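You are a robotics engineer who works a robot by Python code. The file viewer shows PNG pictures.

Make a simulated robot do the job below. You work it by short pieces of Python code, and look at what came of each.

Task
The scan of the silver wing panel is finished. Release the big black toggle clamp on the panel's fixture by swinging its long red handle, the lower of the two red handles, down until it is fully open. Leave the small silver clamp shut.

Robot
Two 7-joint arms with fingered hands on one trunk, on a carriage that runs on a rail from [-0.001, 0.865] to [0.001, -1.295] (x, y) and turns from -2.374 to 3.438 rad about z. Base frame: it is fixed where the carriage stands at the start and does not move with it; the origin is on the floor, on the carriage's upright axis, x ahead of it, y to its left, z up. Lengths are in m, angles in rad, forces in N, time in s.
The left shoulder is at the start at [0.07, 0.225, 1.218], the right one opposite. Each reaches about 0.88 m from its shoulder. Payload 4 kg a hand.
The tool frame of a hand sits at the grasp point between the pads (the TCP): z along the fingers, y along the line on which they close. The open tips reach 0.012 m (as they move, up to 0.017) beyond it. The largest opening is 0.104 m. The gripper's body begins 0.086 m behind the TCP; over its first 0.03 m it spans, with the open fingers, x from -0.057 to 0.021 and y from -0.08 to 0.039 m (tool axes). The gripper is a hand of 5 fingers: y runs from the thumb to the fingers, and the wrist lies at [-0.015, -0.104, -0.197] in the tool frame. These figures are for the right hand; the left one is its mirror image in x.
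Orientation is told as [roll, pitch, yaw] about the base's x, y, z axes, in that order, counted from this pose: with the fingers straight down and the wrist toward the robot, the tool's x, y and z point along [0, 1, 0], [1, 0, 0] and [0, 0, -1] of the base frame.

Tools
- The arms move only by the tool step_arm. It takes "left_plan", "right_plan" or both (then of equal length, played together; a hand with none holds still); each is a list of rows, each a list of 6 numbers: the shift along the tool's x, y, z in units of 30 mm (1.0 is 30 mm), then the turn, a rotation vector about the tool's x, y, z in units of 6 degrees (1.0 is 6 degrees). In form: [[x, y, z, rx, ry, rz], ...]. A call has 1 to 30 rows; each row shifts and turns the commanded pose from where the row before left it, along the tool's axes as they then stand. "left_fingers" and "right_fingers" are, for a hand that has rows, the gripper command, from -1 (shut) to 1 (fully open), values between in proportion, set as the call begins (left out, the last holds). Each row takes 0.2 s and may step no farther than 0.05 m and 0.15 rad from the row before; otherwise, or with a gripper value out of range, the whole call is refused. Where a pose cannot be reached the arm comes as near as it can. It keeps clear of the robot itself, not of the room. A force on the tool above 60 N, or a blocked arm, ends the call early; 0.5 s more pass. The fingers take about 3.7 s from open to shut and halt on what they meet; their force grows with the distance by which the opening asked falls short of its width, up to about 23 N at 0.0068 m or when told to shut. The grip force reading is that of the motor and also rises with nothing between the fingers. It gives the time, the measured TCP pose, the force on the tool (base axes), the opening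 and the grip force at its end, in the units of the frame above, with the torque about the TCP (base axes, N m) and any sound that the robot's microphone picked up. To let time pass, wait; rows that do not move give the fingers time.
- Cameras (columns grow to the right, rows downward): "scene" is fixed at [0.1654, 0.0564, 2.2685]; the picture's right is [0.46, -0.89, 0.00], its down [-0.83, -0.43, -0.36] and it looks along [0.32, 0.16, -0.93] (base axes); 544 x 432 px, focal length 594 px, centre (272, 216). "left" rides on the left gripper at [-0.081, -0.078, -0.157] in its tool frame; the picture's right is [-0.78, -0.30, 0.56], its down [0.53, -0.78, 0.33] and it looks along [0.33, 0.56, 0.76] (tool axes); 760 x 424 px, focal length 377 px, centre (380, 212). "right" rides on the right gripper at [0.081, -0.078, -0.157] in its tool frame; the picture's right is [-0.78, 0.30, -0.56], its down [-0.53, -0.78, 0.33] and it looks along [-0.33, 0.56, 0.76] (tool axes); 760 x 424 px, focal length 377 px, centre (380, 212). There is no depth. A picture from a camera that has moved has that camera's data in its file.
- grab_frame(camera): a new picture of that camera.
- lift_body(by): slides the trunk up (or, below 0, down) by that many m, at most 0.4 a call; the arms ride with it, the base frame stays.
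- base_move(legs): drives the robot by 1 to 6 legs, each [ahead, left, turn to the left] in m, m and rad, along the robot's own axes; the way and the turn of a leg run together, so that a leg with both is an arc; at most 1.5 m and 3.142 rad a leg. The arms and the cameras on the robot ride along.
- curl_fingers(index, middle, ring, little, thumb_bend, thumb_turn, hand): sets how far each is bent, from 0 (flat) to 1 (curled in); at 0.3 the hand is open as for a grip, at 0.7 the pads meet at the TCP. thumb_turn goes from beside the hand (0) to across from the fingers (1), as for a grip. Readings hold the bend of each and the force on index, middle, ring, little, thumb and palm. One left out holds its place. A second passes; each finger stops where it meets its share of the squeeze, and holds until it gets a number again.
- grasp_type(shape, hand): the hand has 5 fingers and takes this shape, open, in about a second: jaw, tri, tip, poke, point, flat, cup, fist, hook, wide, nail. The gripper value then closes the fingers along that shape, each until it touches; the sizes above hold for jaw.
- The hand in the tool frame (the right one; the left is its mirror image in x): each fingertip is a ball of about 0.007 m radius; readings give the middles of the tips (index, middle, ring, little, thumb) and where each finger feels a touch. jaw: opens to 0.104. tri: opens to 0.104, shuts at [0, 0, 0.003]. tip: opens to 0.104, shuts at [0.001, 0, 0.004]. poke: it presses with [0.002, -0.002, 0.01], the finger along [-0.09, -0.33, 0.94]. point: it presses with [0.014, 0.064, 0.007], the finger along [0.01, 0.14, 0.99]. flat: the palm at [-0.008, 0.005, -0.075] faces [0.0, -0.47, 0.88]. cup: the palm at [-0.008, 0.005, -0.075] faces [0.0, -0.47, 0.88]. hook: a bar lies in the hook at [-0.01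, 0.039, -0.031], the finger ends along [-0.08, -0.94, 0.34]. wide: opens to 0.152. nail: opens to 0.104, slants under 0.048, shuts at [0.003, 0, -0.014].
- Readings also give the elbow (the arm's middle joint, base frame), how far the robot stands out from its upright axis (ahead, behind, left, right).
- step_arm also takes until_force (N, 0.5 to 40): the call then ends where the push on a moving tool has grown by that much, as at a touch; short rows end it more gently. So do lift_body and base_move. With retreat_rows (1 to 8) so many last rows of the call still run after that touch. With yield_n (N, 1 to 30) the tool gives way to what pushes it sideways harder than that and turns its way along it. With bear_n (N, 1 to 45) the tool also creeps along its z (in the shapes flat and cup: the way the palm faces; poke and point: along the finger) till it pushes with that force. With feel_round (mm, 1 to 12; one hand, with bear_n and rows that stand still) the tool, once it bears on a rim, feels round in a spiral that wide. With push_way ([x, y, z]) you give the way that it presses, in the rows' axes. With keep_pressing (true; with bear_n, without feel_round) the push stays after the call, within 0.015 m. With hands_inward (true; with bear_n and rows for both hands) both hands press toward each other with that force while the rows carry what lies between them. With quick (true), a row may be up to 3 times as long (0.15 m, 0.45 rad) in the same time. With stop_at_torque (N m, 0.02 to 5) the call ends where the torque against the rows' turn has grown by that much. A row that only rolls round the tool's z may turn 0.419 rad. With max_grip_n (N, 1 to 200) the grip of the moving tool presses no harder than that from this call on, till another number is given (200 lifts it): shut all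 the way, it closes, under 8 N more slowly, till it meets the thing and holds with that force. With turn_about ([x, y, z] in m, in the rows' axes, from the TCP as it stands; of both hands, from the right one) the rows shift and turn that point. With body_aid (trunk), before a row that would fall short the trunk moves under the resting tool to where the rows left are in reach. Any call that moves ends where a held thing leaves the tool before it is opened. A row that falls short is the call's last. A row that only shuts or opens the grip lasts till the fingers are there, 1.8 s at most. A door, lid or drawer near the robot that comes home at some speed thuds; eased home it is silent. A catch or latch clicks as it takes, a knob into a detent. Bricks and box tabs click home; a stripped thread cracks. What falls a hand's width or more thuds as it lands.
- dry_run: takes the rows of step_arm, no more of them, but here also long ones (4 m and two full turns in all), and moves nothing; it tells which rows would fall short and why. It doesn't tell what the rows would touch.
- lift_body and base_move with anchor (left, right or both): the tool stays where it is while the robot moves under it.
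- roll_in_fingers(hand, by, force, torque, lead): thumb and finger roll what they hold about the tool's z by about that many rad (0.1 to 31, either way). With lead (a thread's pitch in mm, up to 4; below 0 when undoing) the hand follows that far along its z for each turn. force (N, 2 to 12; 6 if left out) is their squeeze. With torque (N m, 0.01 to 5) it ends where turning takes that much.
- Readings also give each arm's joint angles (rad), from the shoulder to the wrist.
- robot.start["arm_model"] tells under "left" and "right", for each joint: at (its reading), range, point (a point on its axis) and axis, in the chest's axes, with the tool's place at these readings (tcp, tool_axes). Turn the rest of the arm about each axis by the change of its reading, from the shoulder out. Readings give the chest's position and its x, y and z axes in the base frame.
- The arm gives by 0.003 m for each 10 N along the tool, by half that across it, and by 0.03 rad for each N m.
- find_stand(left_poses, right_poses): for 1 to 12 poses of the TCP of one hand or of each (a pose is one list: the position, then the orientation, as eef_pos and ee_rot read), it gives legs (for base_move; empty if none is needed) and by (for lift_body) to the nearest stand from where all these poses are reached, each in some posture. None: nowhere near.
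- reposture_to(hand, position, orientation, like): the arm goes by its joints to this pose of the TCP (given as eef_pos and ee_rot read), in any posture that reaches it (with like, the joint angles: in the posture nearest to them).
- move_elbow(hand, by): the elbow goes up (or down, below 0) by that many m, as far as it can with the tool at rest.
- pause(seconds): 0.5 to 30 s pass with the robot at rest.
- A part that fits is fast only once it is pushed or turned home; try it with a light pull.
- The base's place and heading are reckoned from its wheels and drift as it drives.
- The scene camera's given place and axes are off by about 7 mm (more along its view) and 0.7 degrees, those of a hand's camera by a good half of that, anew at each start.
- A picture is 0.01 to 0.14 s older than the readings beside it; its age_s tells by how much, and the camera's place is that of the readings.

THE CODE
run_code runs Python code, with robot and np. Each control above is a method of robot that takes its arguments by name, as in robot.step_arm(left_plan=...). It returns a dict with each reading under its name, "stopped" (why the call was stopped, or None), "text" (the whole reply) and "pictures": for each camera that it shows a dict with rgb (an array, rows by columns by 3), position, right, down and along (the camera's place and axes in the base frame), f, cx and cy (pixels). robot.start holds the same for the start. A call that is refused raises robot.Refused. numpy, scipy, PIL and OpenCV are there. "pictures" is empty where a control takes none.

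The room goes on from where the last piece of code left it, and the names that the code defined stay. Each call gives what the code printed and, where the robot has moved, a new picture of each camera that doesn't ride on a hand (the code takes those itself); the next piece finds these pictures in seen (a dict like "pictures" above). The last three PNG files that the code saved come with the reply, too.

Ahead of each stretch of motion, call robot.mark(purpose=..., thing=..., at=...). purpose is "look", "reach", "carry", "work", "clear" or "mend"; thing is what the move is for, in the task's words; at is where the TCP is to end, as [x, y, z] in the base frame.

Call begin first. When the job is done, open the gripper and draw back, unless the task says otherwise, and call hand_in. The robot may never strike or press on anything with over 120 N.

Request:
begin()

```text
The code runs in /workdir/runs/start0.
time: 0.0
left_eef_pos: [0.3742, 0.3197, 1.3867]
left_ee_rot: [-0.001, 0.0, 0.0]
left_contact_force: [-0.9, -0.4, 0.0]
left_wrist_torque: [-0.01, 0.02, 0.02]
left_opening: 0.1034
left_grasp_force: 0.1
left_shape: jaw
left_bend: [0.3, 0.3, 0.3, 0.3, 0.3, 0.97]
left_finger forces: [0.0, 0.0, 0.1, 0.0, 0.1, 0.0]
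left_fingertips: [[-0.0061, 0.0578, 0.0029], [0.0114, 0.0589, 0.0044], [0.0272, 0.0601, 0.0004], [0.0426, 0.0573, -0.0189], [0.0, -0.059, 0.0027]]
left_joint angles: [0.23, 2.21, 0.585, 1.843, 2.147, -1.491, 0.564]
left_elbow: [0.036, 0.4947, 1.4287]
right_eef_pos: [0.5198, -0.0594, 1.3017]
right_ee_rot: [-0.001, 0.0, 0.001]
right_contact_force: [0.2, -0.2, 0.5]
right_wrist_torque: [0.01, 0.01, 0.0]
right_opening: 0.1037
right_grasp_force: 0.1
right_shape: jaw
right_bend: [0.3, 0.3, 0.3, 0.3, 0.3, 0.97]
right_finger forces: [0.0, 0.0, 0.0, 0.0, 0.1, 0.0]
right_fingertips: [[0.0061, 0.058, 0.0035], [-0.0108, 0.0586, 0.0036], [-0.0277, 0.0593, -0.0002], [-0.0428, 0.0567, -0.0196], [0.0005, -0.0587, 0.0021]]
right_joint angles: [1.827, 0.367, -0.995, 1.679, 1.22, -2.011, 1.127]
right_elbow: [0.3788, -0.3341, 1.3119]
trunk travel left (down, up): [-0.713, 0.227]
robot x, y, heading: [-0.0009, 0.0023, 0.001]
stands out: [0.596, 0.228, 1.085, 1.515]
chest position: [-0.0009, -0.0003, 1.2174]
chest axes: [[1.0, 0.0, 0.0], [0.0, 1.0, 0.0], [0.0, 0.0, 1.0]]
at 0 s; pictures: scene
```

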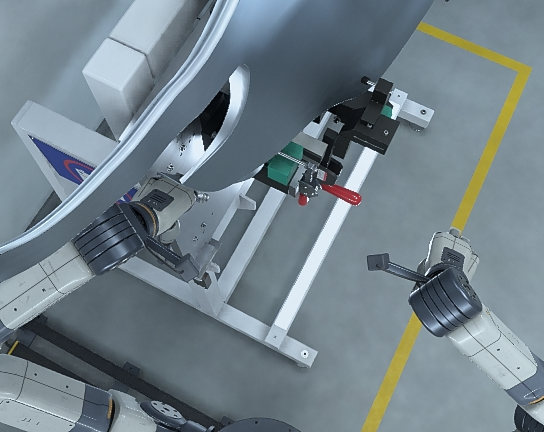

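```python
from PIL import Image
import json
print(robot.start.keys())
print(robot.start['arm_model'])
P={}
for c in ['scene','left','right']:
    r=robot.grab_frame(camera=c)
    p=r['pictures'][c]; P[c]=p
    print(c,{k:v for k,v in p.items() if k!='rgb'})
    im=Image.fromarray(p['rgb'])
    if c=='scene':
        im.save('scene0.png')
        im.crop((230,50,440,250)).resize((1050,1000),Image.BICUBIC).save('s0c.png')
    else:
        im.resize((1520,848),Image.BICUBIC).save(c+'0.png')
```

```text
dict_keys(['stopped', 'text', 'time', 'left_eef_pos', 'left_ee_rot', 'left_contact_force', 'left_wrist_torque', 'left_opening', 'left_grasp_force', 'left_shape', 'left_bend', 'left_finger forces', 'left_fingertips', 'left_joint angles', 'left_elbow', 'right_eef_pos', 'right_ee_rot', 'right_contact_force', 'right_wrist_torque', 'right_opening', 'right_grasp_force', 'right_shape', 'right_bend', 'right_finger forces', 'right_fingertips', 'right_joint angles', 'right_elbow', 'trunk travel left (down, up)', 'robot x, y, heading', 'stands out', 'chest position', 'chest axes', 'pictures', 'arm_model'])
{'left': {'at': [0.22986, 2.20889, 0.58451, 1.84324, 2.14693, -1.48981, 0.56426], 'range': [[-1.15192, 2.96706], [-0.40143, 2.56563], [-2.56563, 2.56563], [0.03491, 2.51327], [-2.86234, 2.86234], [-2.00713, 2.00713], [-3.00197, 3.00197]], 'point': [[0.07, 0.155, 0.0], [0.07, 0.225, 0.0], [0.0561, 0.3069, 0.0592], [0.038, 0.4915, 0.2096], [0.1131, 0.4507, 0.2695], [0.2701, 0.3348, 0.3658], [0.3032, 0.3348, 0.3219]], 'axis': [[0.0, -1.0, 0.0], [0.9737, 0.0, 0.2279], [0.1358, -0.8032, -0.58], [0.6899, 0.4968, -0.5265], [-0.7214, 0.5326, -0.4426], [-0.4266, -0.8452, -0.3218], [-0.602, -0.0001, 0.7985]], 'slides': [False, False, False, False, False, False, False], 'tcp': [0.3746, 0.3198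, 0.1686], 'tool_axes': [[-0.0005, 1.0, -0.0002], [1.0, 0.0005, 0.0003], [0.0003, -0.0002, -1.0]]}, 'right': {'at': [1.82649, 0.366, -0.99536, 1.67918, 1.22033, -2.0101, 1.12731], 'range': [[-1.15192, 2.96706], [-0.40143, 2.56563], [-2.56563, 2.56563], [0.03491, 2.51327], [-2.86234, 2.86234], [-2.00713, 2.00713], [-3.00197, 3.00197]], 'point': [[0.07, -0.155, 0.0], [0.07, -0.225, 0.0], [0.1621, -0.2615, 0.0241], [0.3802, -0.331, 0.0924], [0.404, -0.2528, 0.1571], [0.4159, -0.0749, 0.2818], [0.4489, -0.0749, 0.2379]], 'axis': [[0.0, -1.0, 0.0], [0.253, 0.0, -0.9675], [0.9034, -0.3579, 0.2362], [-0.4007, -0.5081, 0.7624], [0.0543, 0.8175, 0.5734], [0.7215, -0.4291, 0.5434], [0.6017, 0.0001, -0.7988]], 'slides': [False, False, False, False, False, False, False], 'tcp': [0.5203, -0.0598, 0.0846], 'tool_axes': [[0.0, 1.0, 0.0001], [1.0, 0.0, -0.0002], [-0.0002, 0.0001, -1.0]]}}
scene {'position': array([0.1654, 0.0564, 2.2685]), 'right': array([ 0.4588, -0.8885,  0.    ]), 'down': array([-0.8306, -0.4289, -0.3553]), 'along': array([ 0.3157,  0.163 , -0.9348]), 'f': 593.5, 'cx': 272.0, 'cy': 216.0, 'age_s': 0.098}
left {'position': array([0.2985, 0.2393, 1.5434]), 'right': array([-0.296, -0.776, -0.557]), 'down': array([-0.7759,  0.5353, -0.3336]), 'along': array([ 0.5571,  0.3334, -0.7606]), 'f': 376.9, 'cx': 380.0, 'cy': 212.0, 'age_s': 0.08}
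right {'position': array([0.4419, 0.0216, 1.4588]), 'right': array([ 0.2963, -0.7765,  0.5562]), 'down': array([-0.7763, -0.535 , -0.3333]), 'along': array([ 0.5563, -0.3331, -0.7613]), 'f': 376.9, 'cx': 380.0, 'cy': 212.0, 'age_s': 0.102}
at 0 s; pictures: s0c.png, left0.png, right0.png
```

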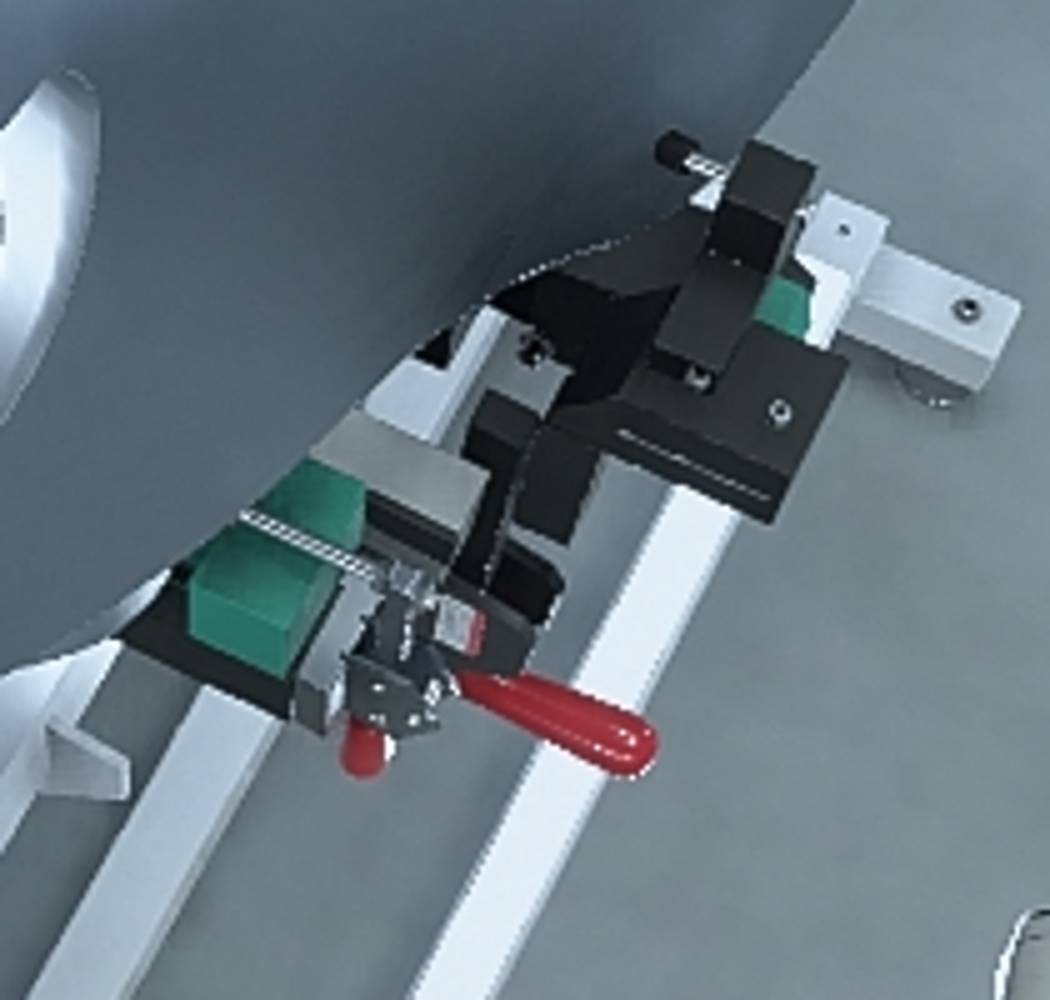

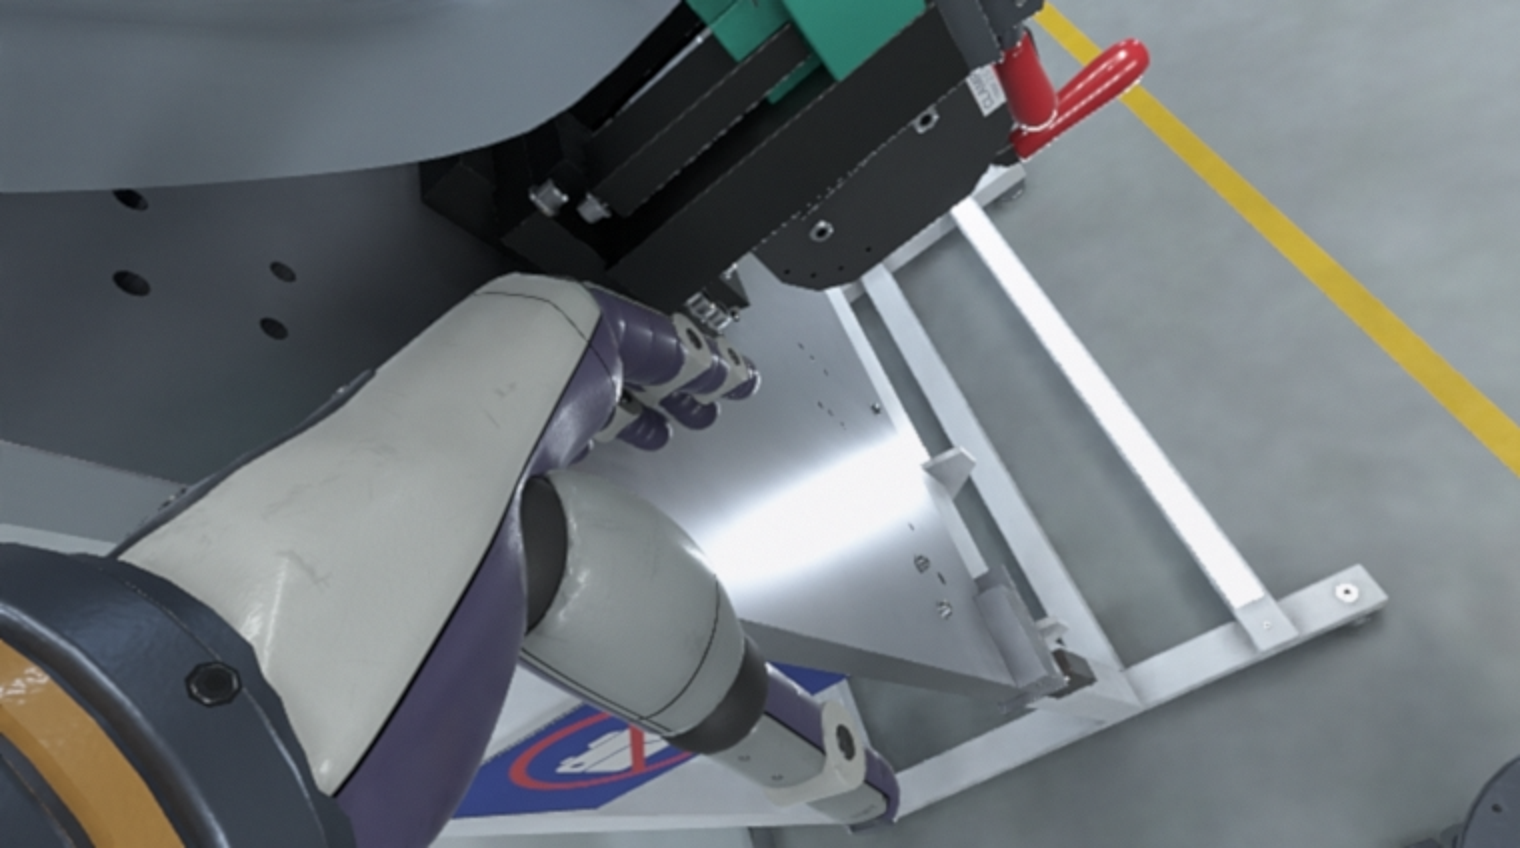

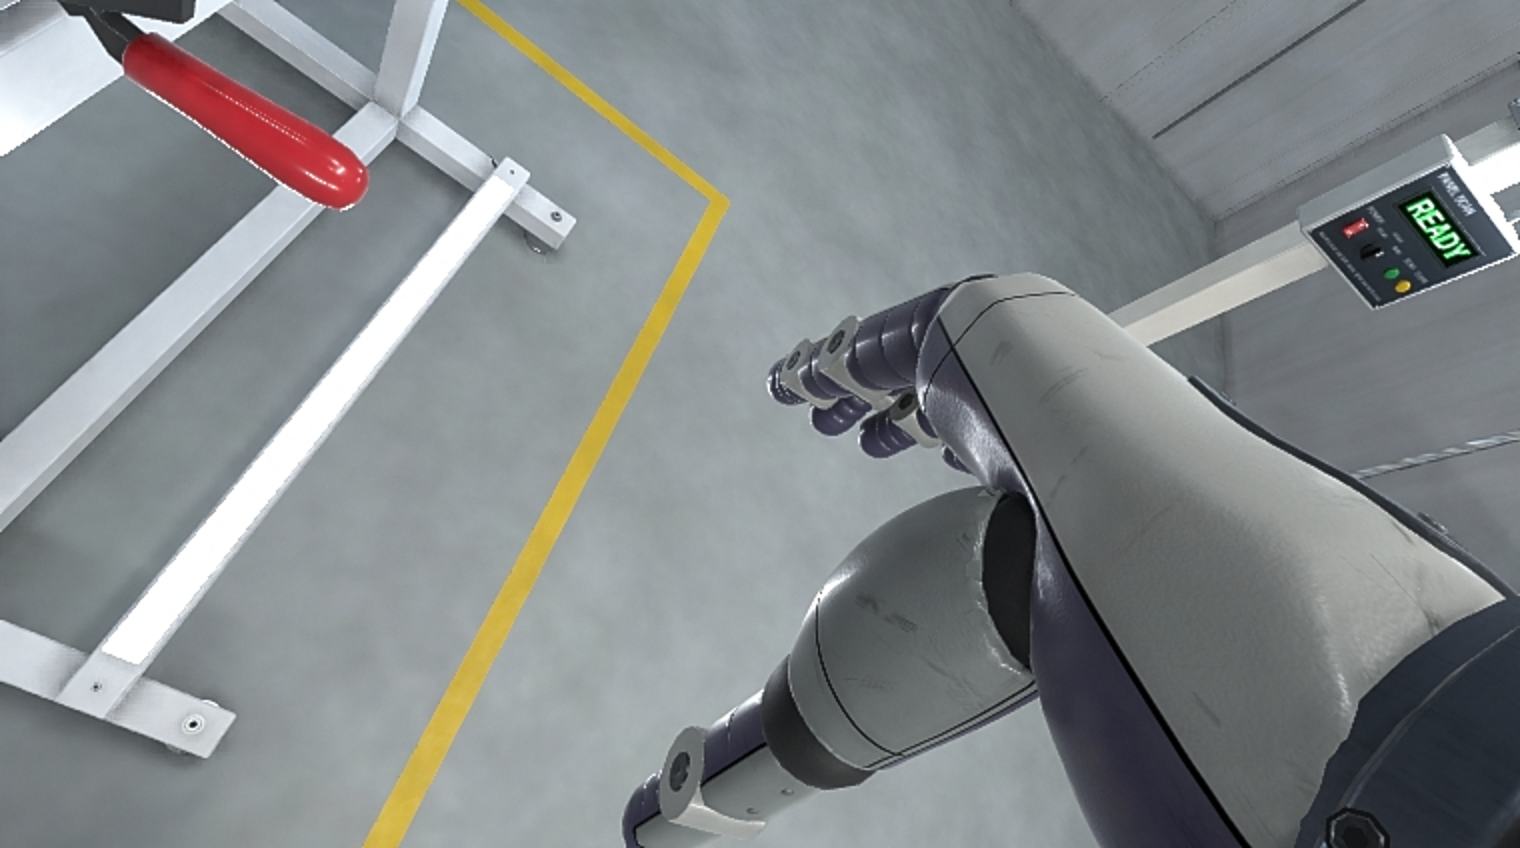

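```python
def ray(p,u,v):
    d=p['along']+p['right']*(u-p['cx'])/p['f']+p['down']*(v-p['cy'])/p['f']
    return np.array(p['position']),d/np.linalg.norm(d)
def tri(rs):
    A=np.zeros((3,3));b=np.zeros(3)
    for o,d in rs:
        M=np.eye(3)-np.outer(d,d);A+=M;b+=M@o
    x=np.linalg.solve(A,b)
    return x,[round(float(np.linalg.norm(np.cross(x-o,d))),4) for o,d in rs]
def proj(p,x):
    d=np.array(x)-p['position'];z=d@p['along']
    return np.array([p['cx']+p['f']*(d@p['right'])/z,p['cy']+p['f']*(d@p['down'])/z])
np.set_printoptions(precision=4,suppress=True)
print('tip',tri([ray(P['scene'],355,198.4),ray(P['left'],564,30),ray(P['right'],169,90)]))
print('root',tri([ray(P['scene'],322,187),ray(P['left'],511,71),ray(P['right'],70,28)]))
print('smalltip',tri([ray(P['scene'],230+365/5,50+757/5),ray(P['left'],1035/2,108/2)]))
print('foot',tri([ray(P['scene'],304,353),ray(P['left'],1347/2,592/2),ray(P['right'],193/2,724/2)]))
def crop(p,box,s,name,gamma=1.0):
    a=(255*(p['rgb']/255.)**gamma).astype(np.uint8)
    im=Image.fromarray(a).crop(box);im.resize((im.width*s,im.height*s),Image.BICUBIC).save(name)
crop(P['left'],(340,0,600,170),5,'l.png',0.6)
crop(P['right'],(0,0,220,130),5,'r.png',0.6)
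crop(P['scene'],(250,110,380,220),9,'s.png',0.6)
```

```text
tip (array([0.6455, 0.1104, 1.16  ]), [0.0089, 0.0048, 0.005])
root (array([0.6371, 0.1815, 1.1659]), [0.0065, 0.0043, 0.0033])
smalltip (array([0.5453, 0.1878, 1.2845]), [0.0044, 0.0044])
foot (array([0.4676, 0.0746, 0.1703]), [0.0157, 0.0029, 0.0157])
at 0 s; pictures: l.png, r.png, s.png
```

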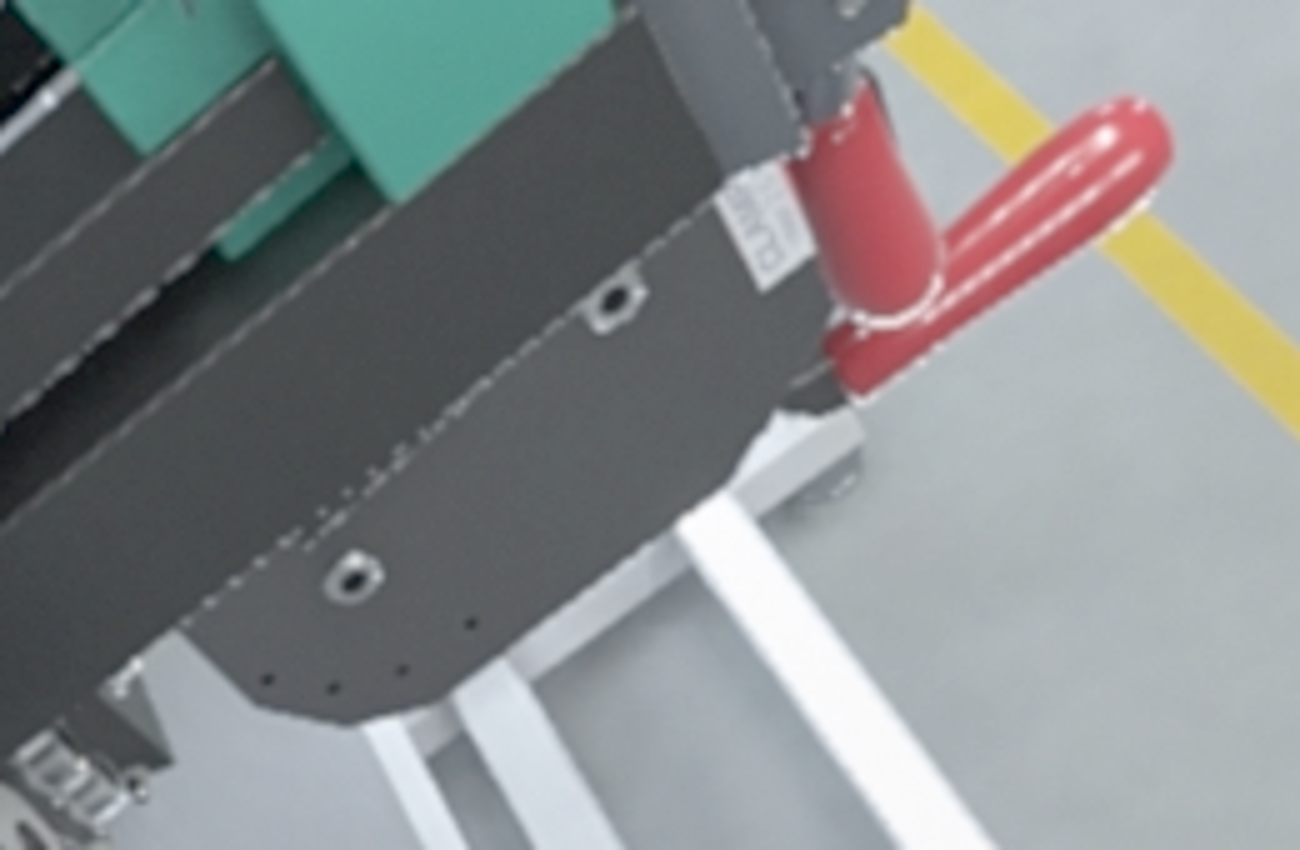

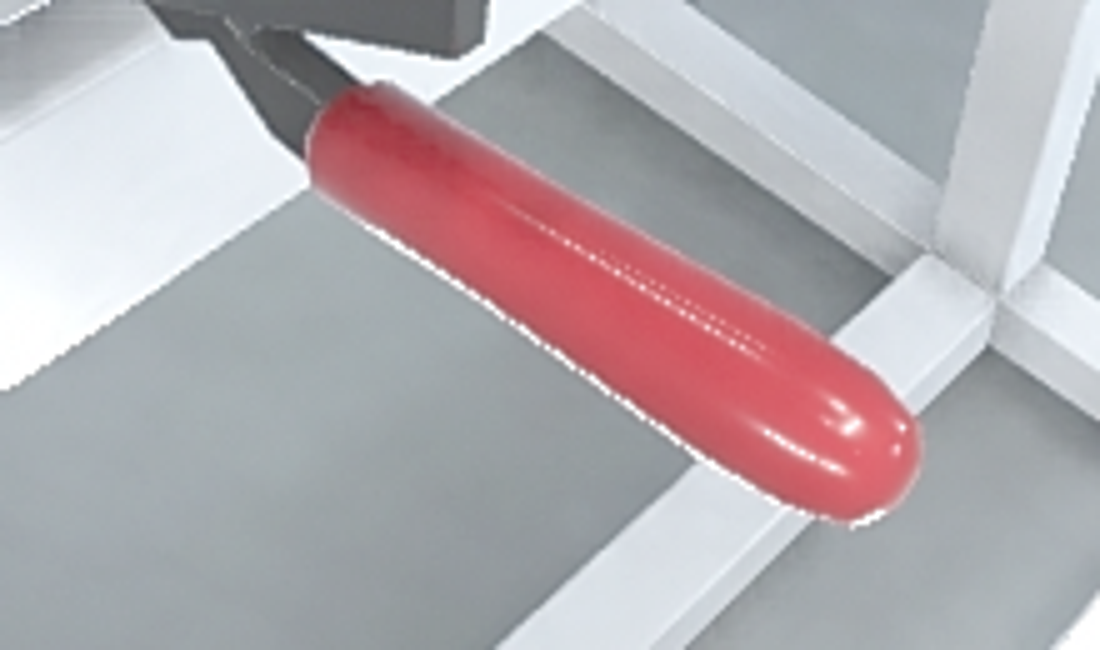

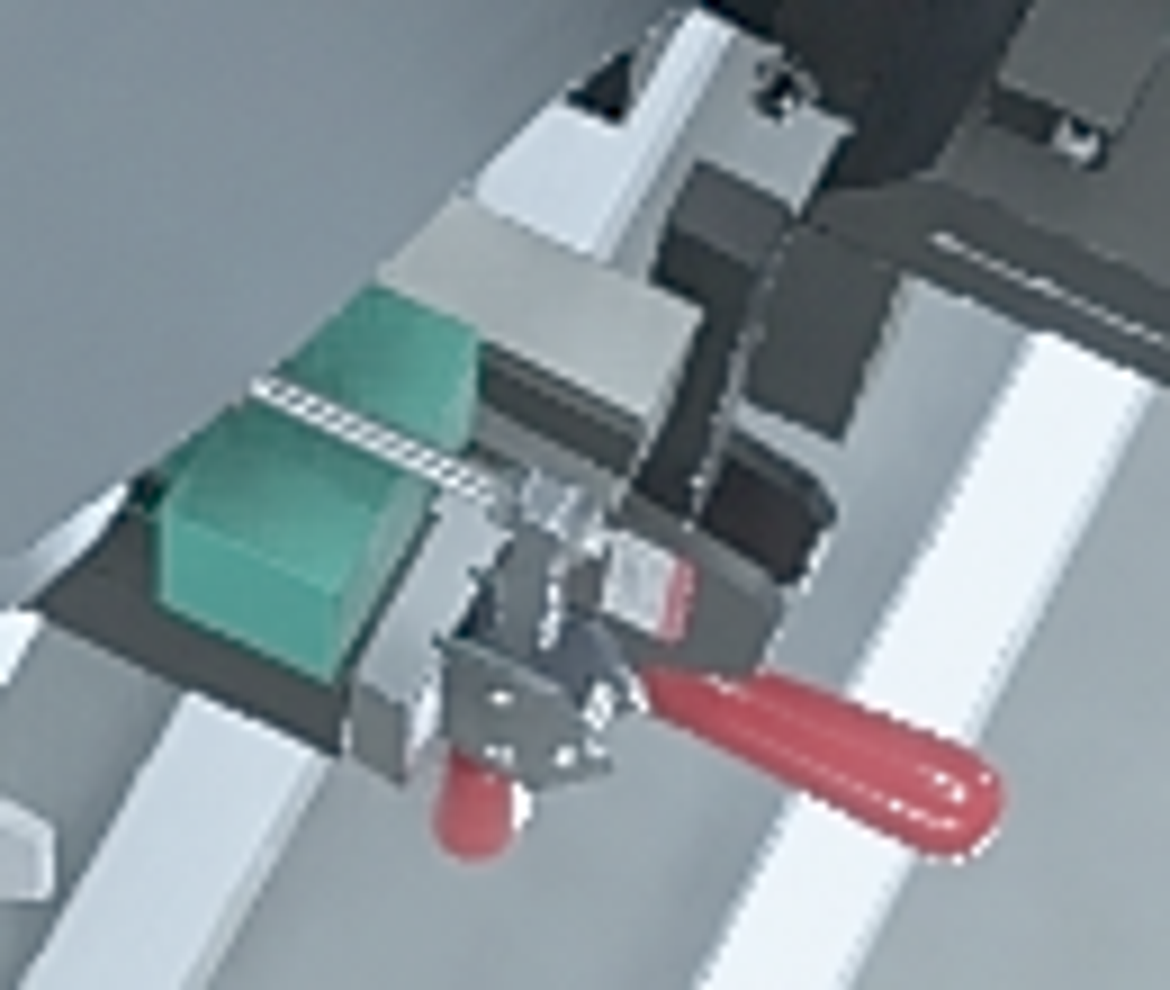

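```python
from PIL import ImageDraw
def avg(c,n=6):
    ps=[robot.grab_frame(camera=c)['pictures'][c] for _ in range(n)]
    p=dict(ps[0]);p['rgb']=np.mean([q['rgb'] for q in ps],0).astype(np.uint8);return p
for c in P: P[c]=avg(c,4)
def gcrop(p,box,s,gamma=1.0,step=10):
    a=(255*(p['rgb']/255.)**gamma).astype(np.uint8)
    im=Image.fromarray(a).crop(box);im=im.resize((im.width*s,im.height*s),Image.BICUBIC)
    d=ImageDraw.Draw(im)
    for u in range((box[0]//step+1)*step,box[2],step):
        d.line([((u-box[0])*s,0),((u-box[0])*s,8)],fill=(255,255,0));d.text(((u-box[0])*s+2,8),str(u),fill=(255,0,0))
    for v in range((box[1]//step+1)*step,box[3],step):
        d.line([(0,(v-box[1])*s),(8,(v-box[1])*s)],fill=(255,255,0));d.text((10,(v-box[1])*s-5),str(v),fill=(255,0,0))
    return im
def sheet(ims,name,cols=3):
    w=max(i.width for i in ims);h=max(i.height for i in ims)
    S=Image.new('RGB',(w*cols,h*((len(ims)+cols-1)//cols)))
    for k,i in enumerate(ims):S.paste(i,((k%cols)*w,(k//cols)*h))
    S.save(name)
sheet([gcrop(P['scene'],(240,300,340,380),5),gcrop(P['left'],(605,260,705,340),5),gcrop(P['right'],(25,310,125,390),5),
gcrop(P['scene'],(360,60,460,140),5),gcrop(P['scene'],(444,30,544,110),5),gcrop(P['right'],(220,60,320,140),5)],'sh.png')
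```

```text
at 0 s; pictures: sh.png
```

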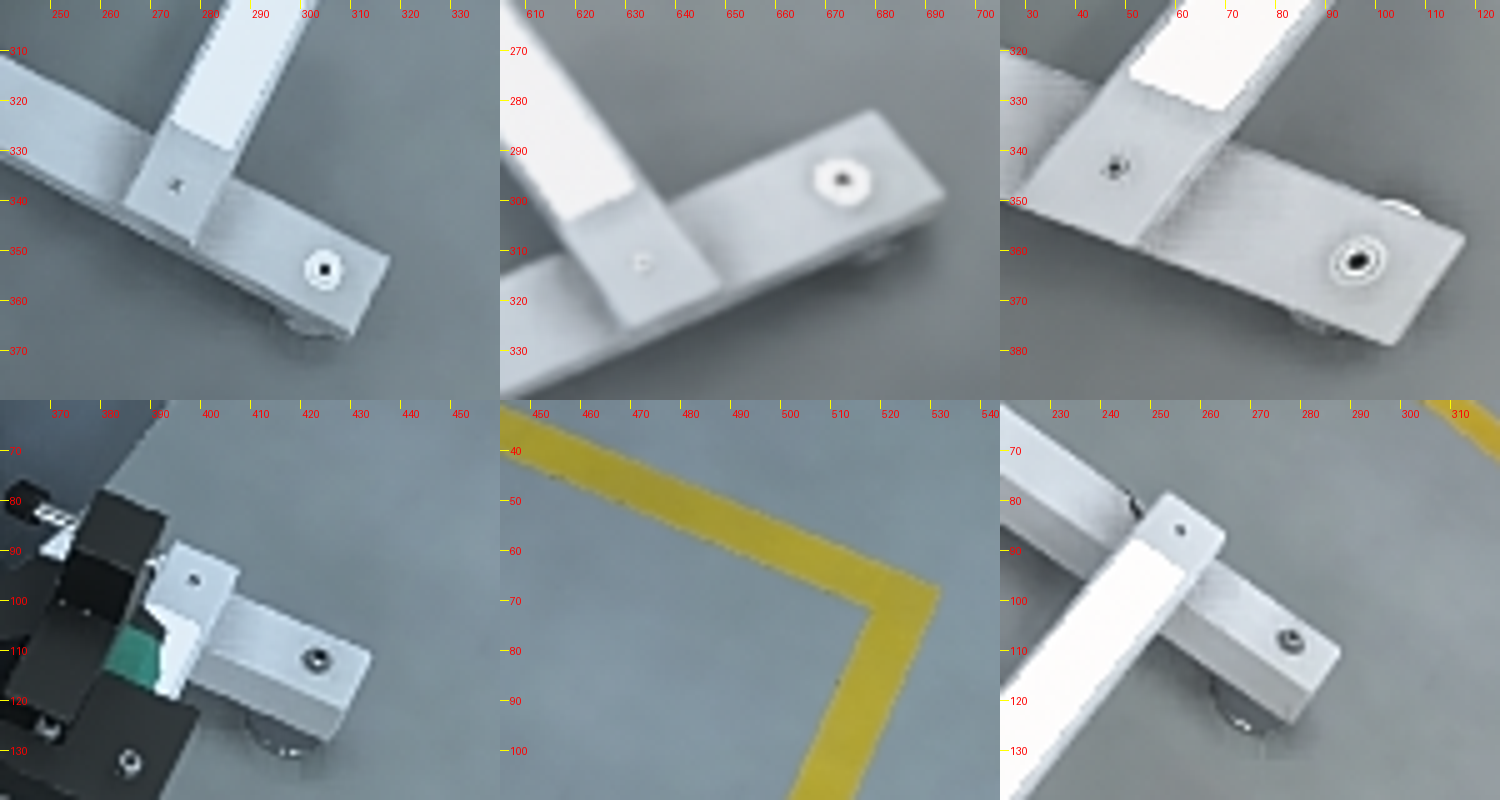

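```python
sheet([gcrop(P['right'],(310,60,410,140),5),gcrop(P['left'],(430,50,530,130),5,0.7),gcrop(P['left'],(390,0,490,80),5,0.7),
gcrop(P['scene'],(250,140,350,220),5,0.7),gcrop(P['scene'],(160,180,260,260),5),gcrop(P['left'],(420,190,520,270),5)],'sh.png')
gcrop(P['scene'],(0,0,544,432),3,0.8,50).save('s.png')
```

```text
at 0 s; pictures: sh.png, s.png
```

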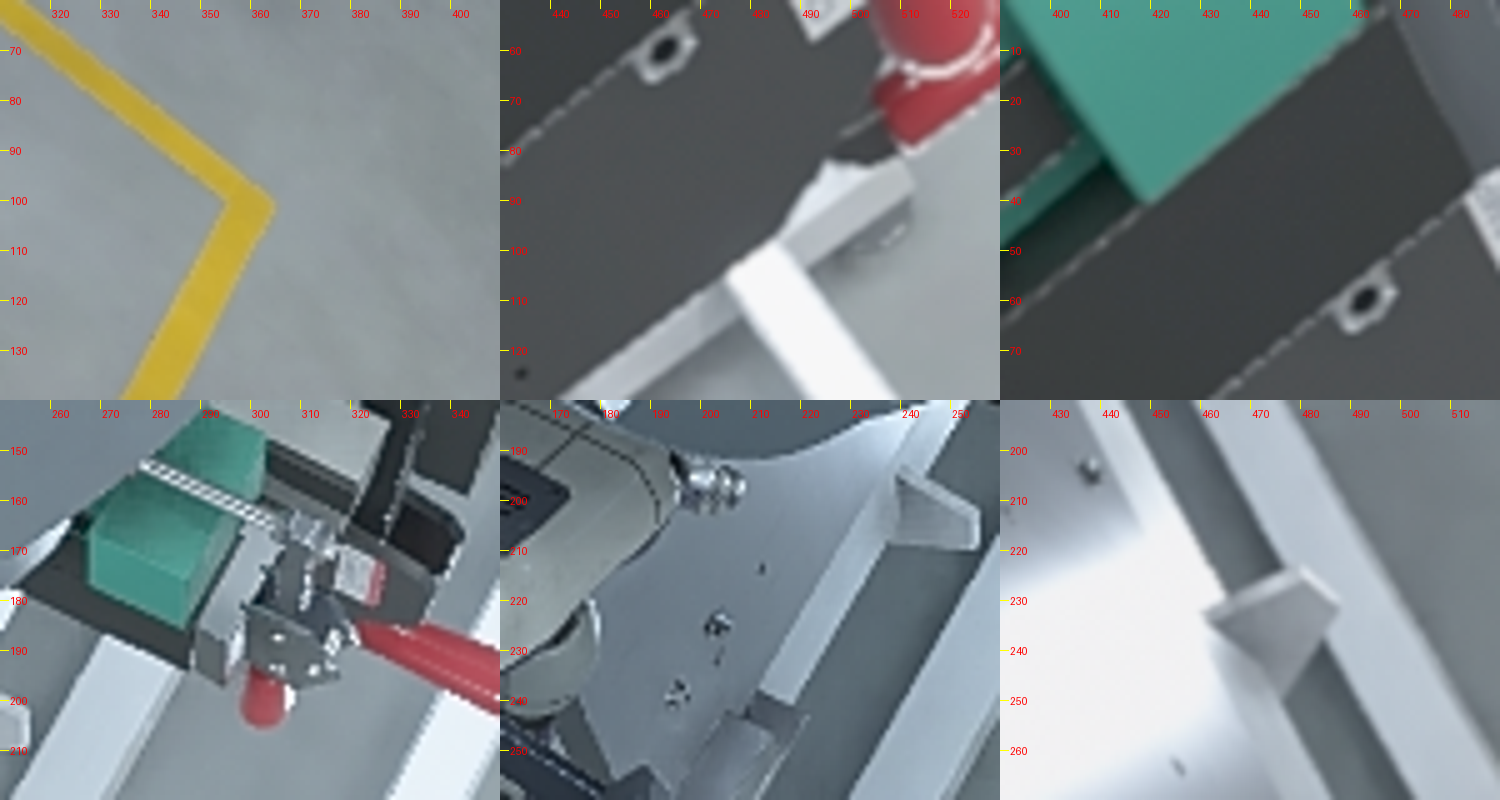

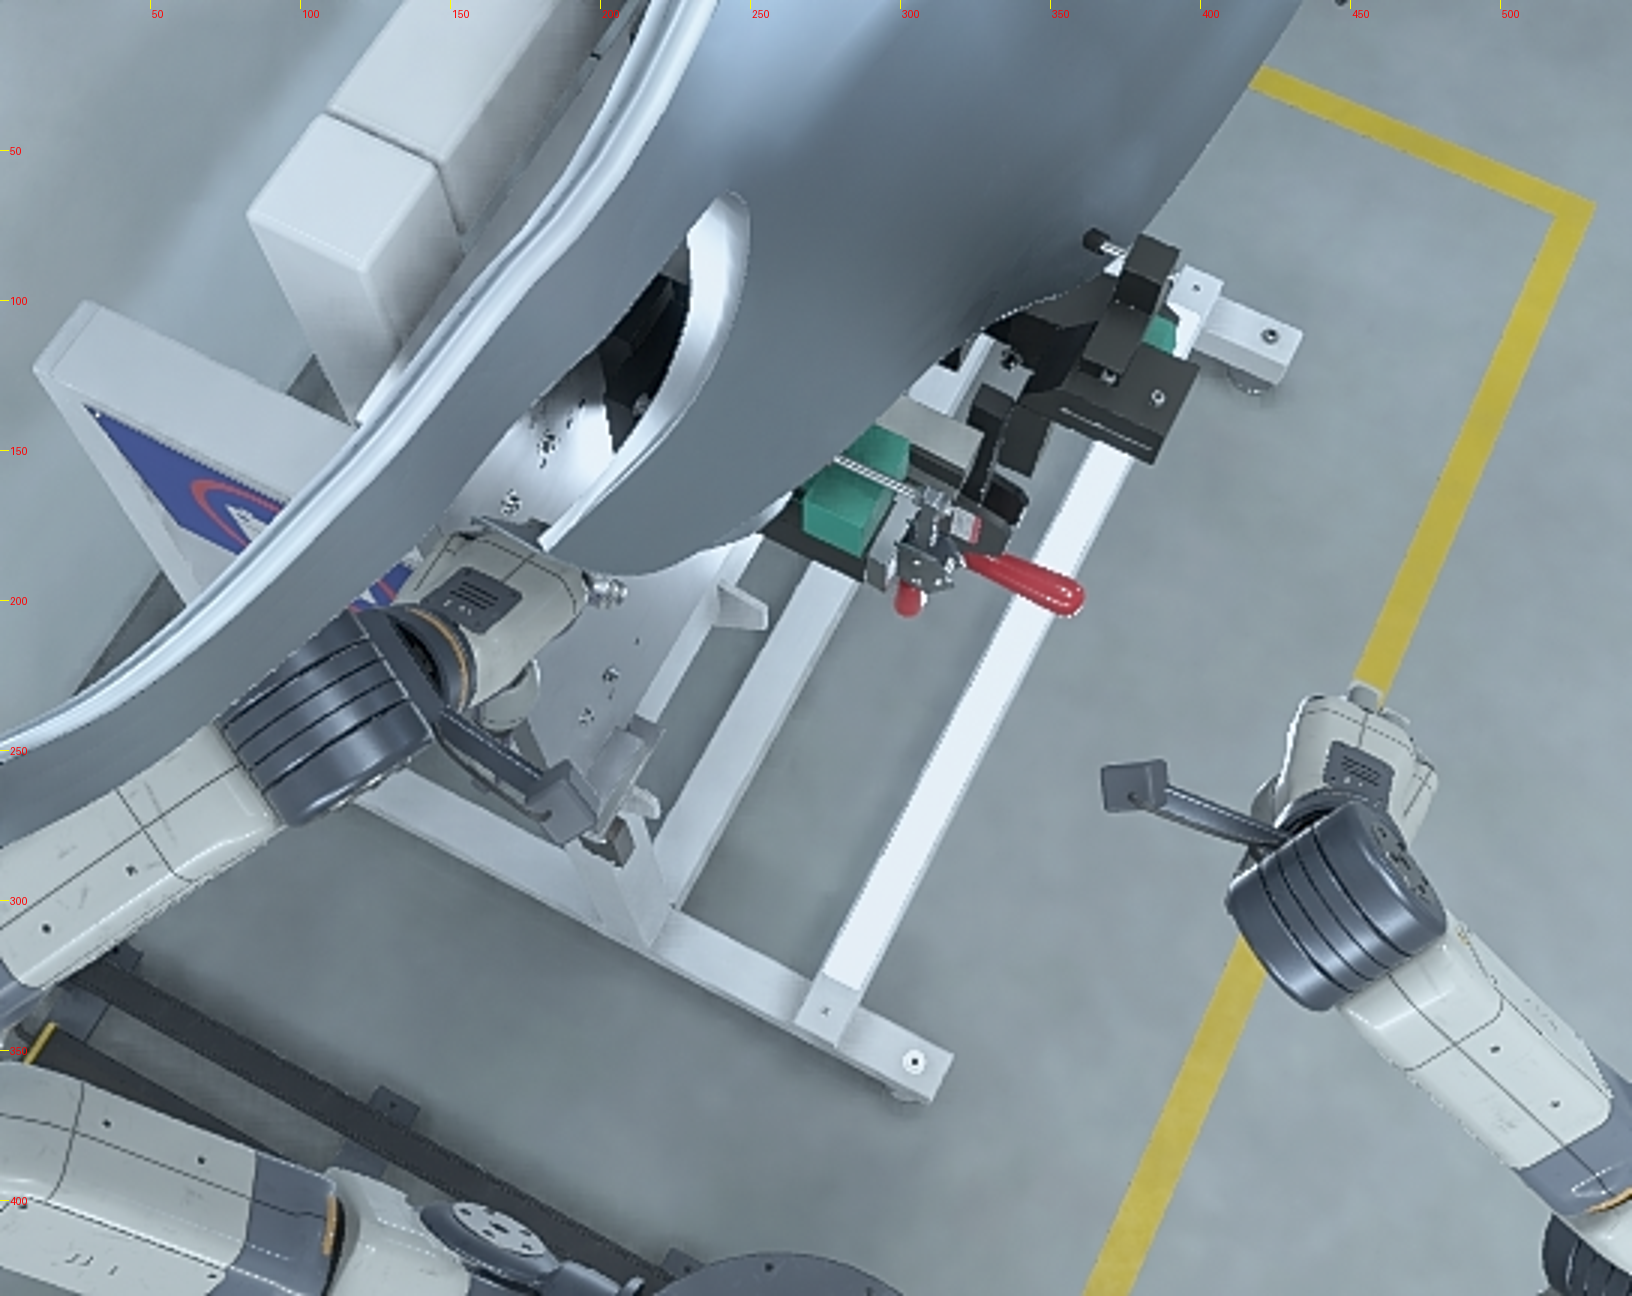

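```python
from scipy.optimize import least_squares
from scipy.spatial.transform import Rotation as Rot
V={'s0':('scene',P['scene']),'l0':('left',P['left']),'r0':('right',P['right'])}
obs={
'bolt1':{'s0':(305,353.8),'l0':(673.6,296),'r0':(96.6,362.2)},
'hole1':{'s0':(275.2,337),'l0':(633.4,312.6),'r0':(48,343.4)},
'c1':{'s0':(318,351.6),'l0':(680,281.6),'r0':(118.4,357.2)},
'c2':{'s0':(311,366.8),'l0':(694.4,298.8),'r0':(103.8,379.2)},
'w1':{'s0':(274.4,323.8),'l0':(618.4,304.6),'r0':(50.6,325)},
'w2':{'s0':(286.4,330.4),'l0':(632.2,297.6),'r0':(69.2,332.4)},
'bolt2':{'s0':(423.6,111.8),'r0':(278.4,107.6)},
'hole2':{'s0':(398.8,96),'r0':(256,86)},
'c3':{'s0':(434.4,111.2),'r0':(288.2,110)},
'c4':{'s0':(425.6,128.4),'r0':(278.4,124.8),'l0':(513.2,88)},
'y1':{'s0':(532.2,67.6),'r0':(365.4,101)},
'y2':{'s0':(518,71.6),'r0':(355.4,100.6)},
'green':{'s0':(286.6,185.4),'l0':(470,-3)},
'tip':{'s0':(355,198.4),'l0':(564,30),'r0':(169,90)},
'g1':{'s0':(268,176.6),'l0':(419.6,40.8)},
'stip':{'s0':(303,201),'l0':(517,54.5)},
}
del obs['green']
cams=['scene','left','right']
def corr(p,c):
    R=np.stack([p['right'],p['down'],p['along']],1)
    R2=R@Rot.from_rotvec(c[3:]).as_matrix()
    q=dict(p);q['position']=p['position']+R@c[:3];q['right'],q['down'],q['along']=R2.T;return q
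def BA(sig={}):
    names=list(obs)
    X0=np.array([tri([ray(V[v][1],*uv) for v,uv in obs[n].items()])[0] for n in names])
    def res(x):
        C=dict(zip(cams,x[:18].reshape(3,6)));X=x[18:].reshape(-1,3);r=[]
        Q={v:corr(V[v][1],C[V[v][0]]) for v in V}
        for n,xx in zip(names,X):
            for v,uv in obs[n].items(): r+=list((proj(Q[v],xx)-uv)/sig.get(n,0.5))
            if n in('y1','y2'): r.append(xx[2]/0.002)
        for c in cams:
            k=1 if c=='scene' else 0.55
            r+=list(C[c][:3]/(k*np.array([.004,.004,.007])))+list(C[c][3:]/(k*0.008))
        return np.array(r)
    s=least_squares(res,np.r_[np.zeros(18),X0.ravel()])
    C=dict(zip(cams,s.x[:18].reshape(3,6)));X=dict(zip(names,s.x[18:].reshape(-1,3)))
    Q={v:corr(V[v][1],C[V[v][0]]) for v in V}
    print('cost',s.cost,C)
    for n in names: print(n,X[n],{v:np.round(proj(Q[v],X[n])-uv,1).tolist() for v,uv in obs[n].items()})
    return C,X,Q
C,X,Q=BA({'tip':1,'stip':1})
print('root',tri([ray(Q['l0'],509.5,73),ray(Q['r0'],69,27)]))
```

```text
cost 7.603073389276511 {'scene': array([-0.    ,  0.0015,  0.0023, -0.0085,  0.006 , -0.0039]), 'left': array([ 0.0005,  0.0005, -0.0036,  0.0011,  0.0013,  0.    ]), 'right': array([-0.0001, -0.0015,  0.0019,  0.0005, -0.0022,  0.0026])}
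bolt1 [0.4691 0.0647 0.1147] {'s0': [-0.0, -0.1], 'l0': [0.0, 0.0], 'r0': [0.0, -0.0]}
hole1 [0.4683 0.184  0.147 ] {'s0': [0.0, -0.1], 'l0': [0.1, 0.1], 'r0': [-0.0, -0.1]}
c1 [0.4983 0.0259 0.1103] {'s0': [0.3, -0.0], 'l0': [-0.2, -0.0], 'r0': [-0.1, 0.2]}
c2 [0.4397 0.0256 0.1102] {'s0': [0.1, -0.2], 'l0': [0.4, 0.4], 'r0': [-0.1, -0.4]}
w1 [0.507  0.2062 0.1481] {'s0': [0.2, 0.5], 'l0': [-0.4, -0.3], 'r0': [-0.1, 0.1]}
w2 [0.5079 0.161  0.1433] {'s0': [-0.4, -0.2], 'l0': [0.2, 0.0], 'r0': [0.1, 0.0]}
bolt2 [1.5757 0.0648 0.1184] {'s0': [-0.1, -0.0], 'r0': [0.1, 0.0]}
hole2 [1.5848 0.1849 0.137 ] {'s0': [-0.2, -0.0], 'r0': [0.2, 0.1]}
c3 [1.605  0.0261 0.1096] {'s0': [-0.1, -0.0], 'r0': [0.1, 0.1]}
c4 [1.56   0.026  0.0355] {'s0': [0.1, -0.1], 'r0': [-0.4, 0.4], 'l0': [-0.3, -0.3]}
y1 [ 2.0912 -0.2834 -0.0001] {'s0': [0.1, 0.2], 'r0': [-0.1, -0.2]}
y2 [ 2.0417 -0.2333 -0.    ] {'s0': [0.1, 0.0], 'r0': [-0.1, -0.1]}
tip [0.6377 0.1054 1.1676] {'s0': [0.3, 1.0], 'l0': [-0.3, 0.1], 'r0': [0.1, -0.2]}
g1 [0.5181 0.2397 1.3769] {'s0': [-0.0, -0.0], 'l0': [0.0, -0.0]}
stip [0.5425 0.1823 1.2832] {'s0': [-0.2, -0.4], 'l0': [0.2, 0.0]}
root (array([0.6328, 0.178 , 1.1699]), [0.0005, 0.0005])
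at 0 s; pictures: none, as the robot has not moved
```

```python
import cv2
def rect(p,x,y0=0.36,y1=0.06,z0=1.36,z1=1.06,s=2400,gamma=0.6):
    ys=np.linspace(y0,y1,int(abs(y0-y1)*s));zs=np.linspace(z0,z1,int(abs(z0-z1)*s))
    Y,Z=np.meshgrid(ys,zs);D=np.stack([np.full_like(Y,x),Y,Z],-1)-p['position']
    w=D@p['along'];u=p['cx']+p['f']*(D@p['right'])/w-.5;v=p['cy']+p['f']*(D@p['down'])/w-.5
    u[w<0]=-10
    a=(255*(p['rgb']/255.)**gamma).astype(np.uint8)
    im=Image.fromarray(cv2.remap(a,u.astype('f4'),v.astype('f4'),cv2.INTER_CUBIC));d=ImageDraw.Draw(im)
    for y in np.arange(-0.2,0.6,0.02):
        uu=(y0-y)*s;d.text((uu+1,0),'%.2f'%y,fill=(255,255,0))
        for z in np.arange(0.8,1.6,0.02):
            vv=(z0-z)*s;d.ellipse([uu-1,vv-1,uu+1,vv+1],fill=(0,255,255))
    for z in np.arange(0.8,1.6,0.02): d.text((0,(z0-z)*s),'%.2f'%z,fill=(255,255,0))
    return im
sheet([rect(Q['l0'],0.635),rect(Q['r0'],0.635),rect(Q['l0'],0.62),rect(Q['s0'],0.62)],'sh.png',2)
```

```text
at 0 s; pictures: sh.png
```

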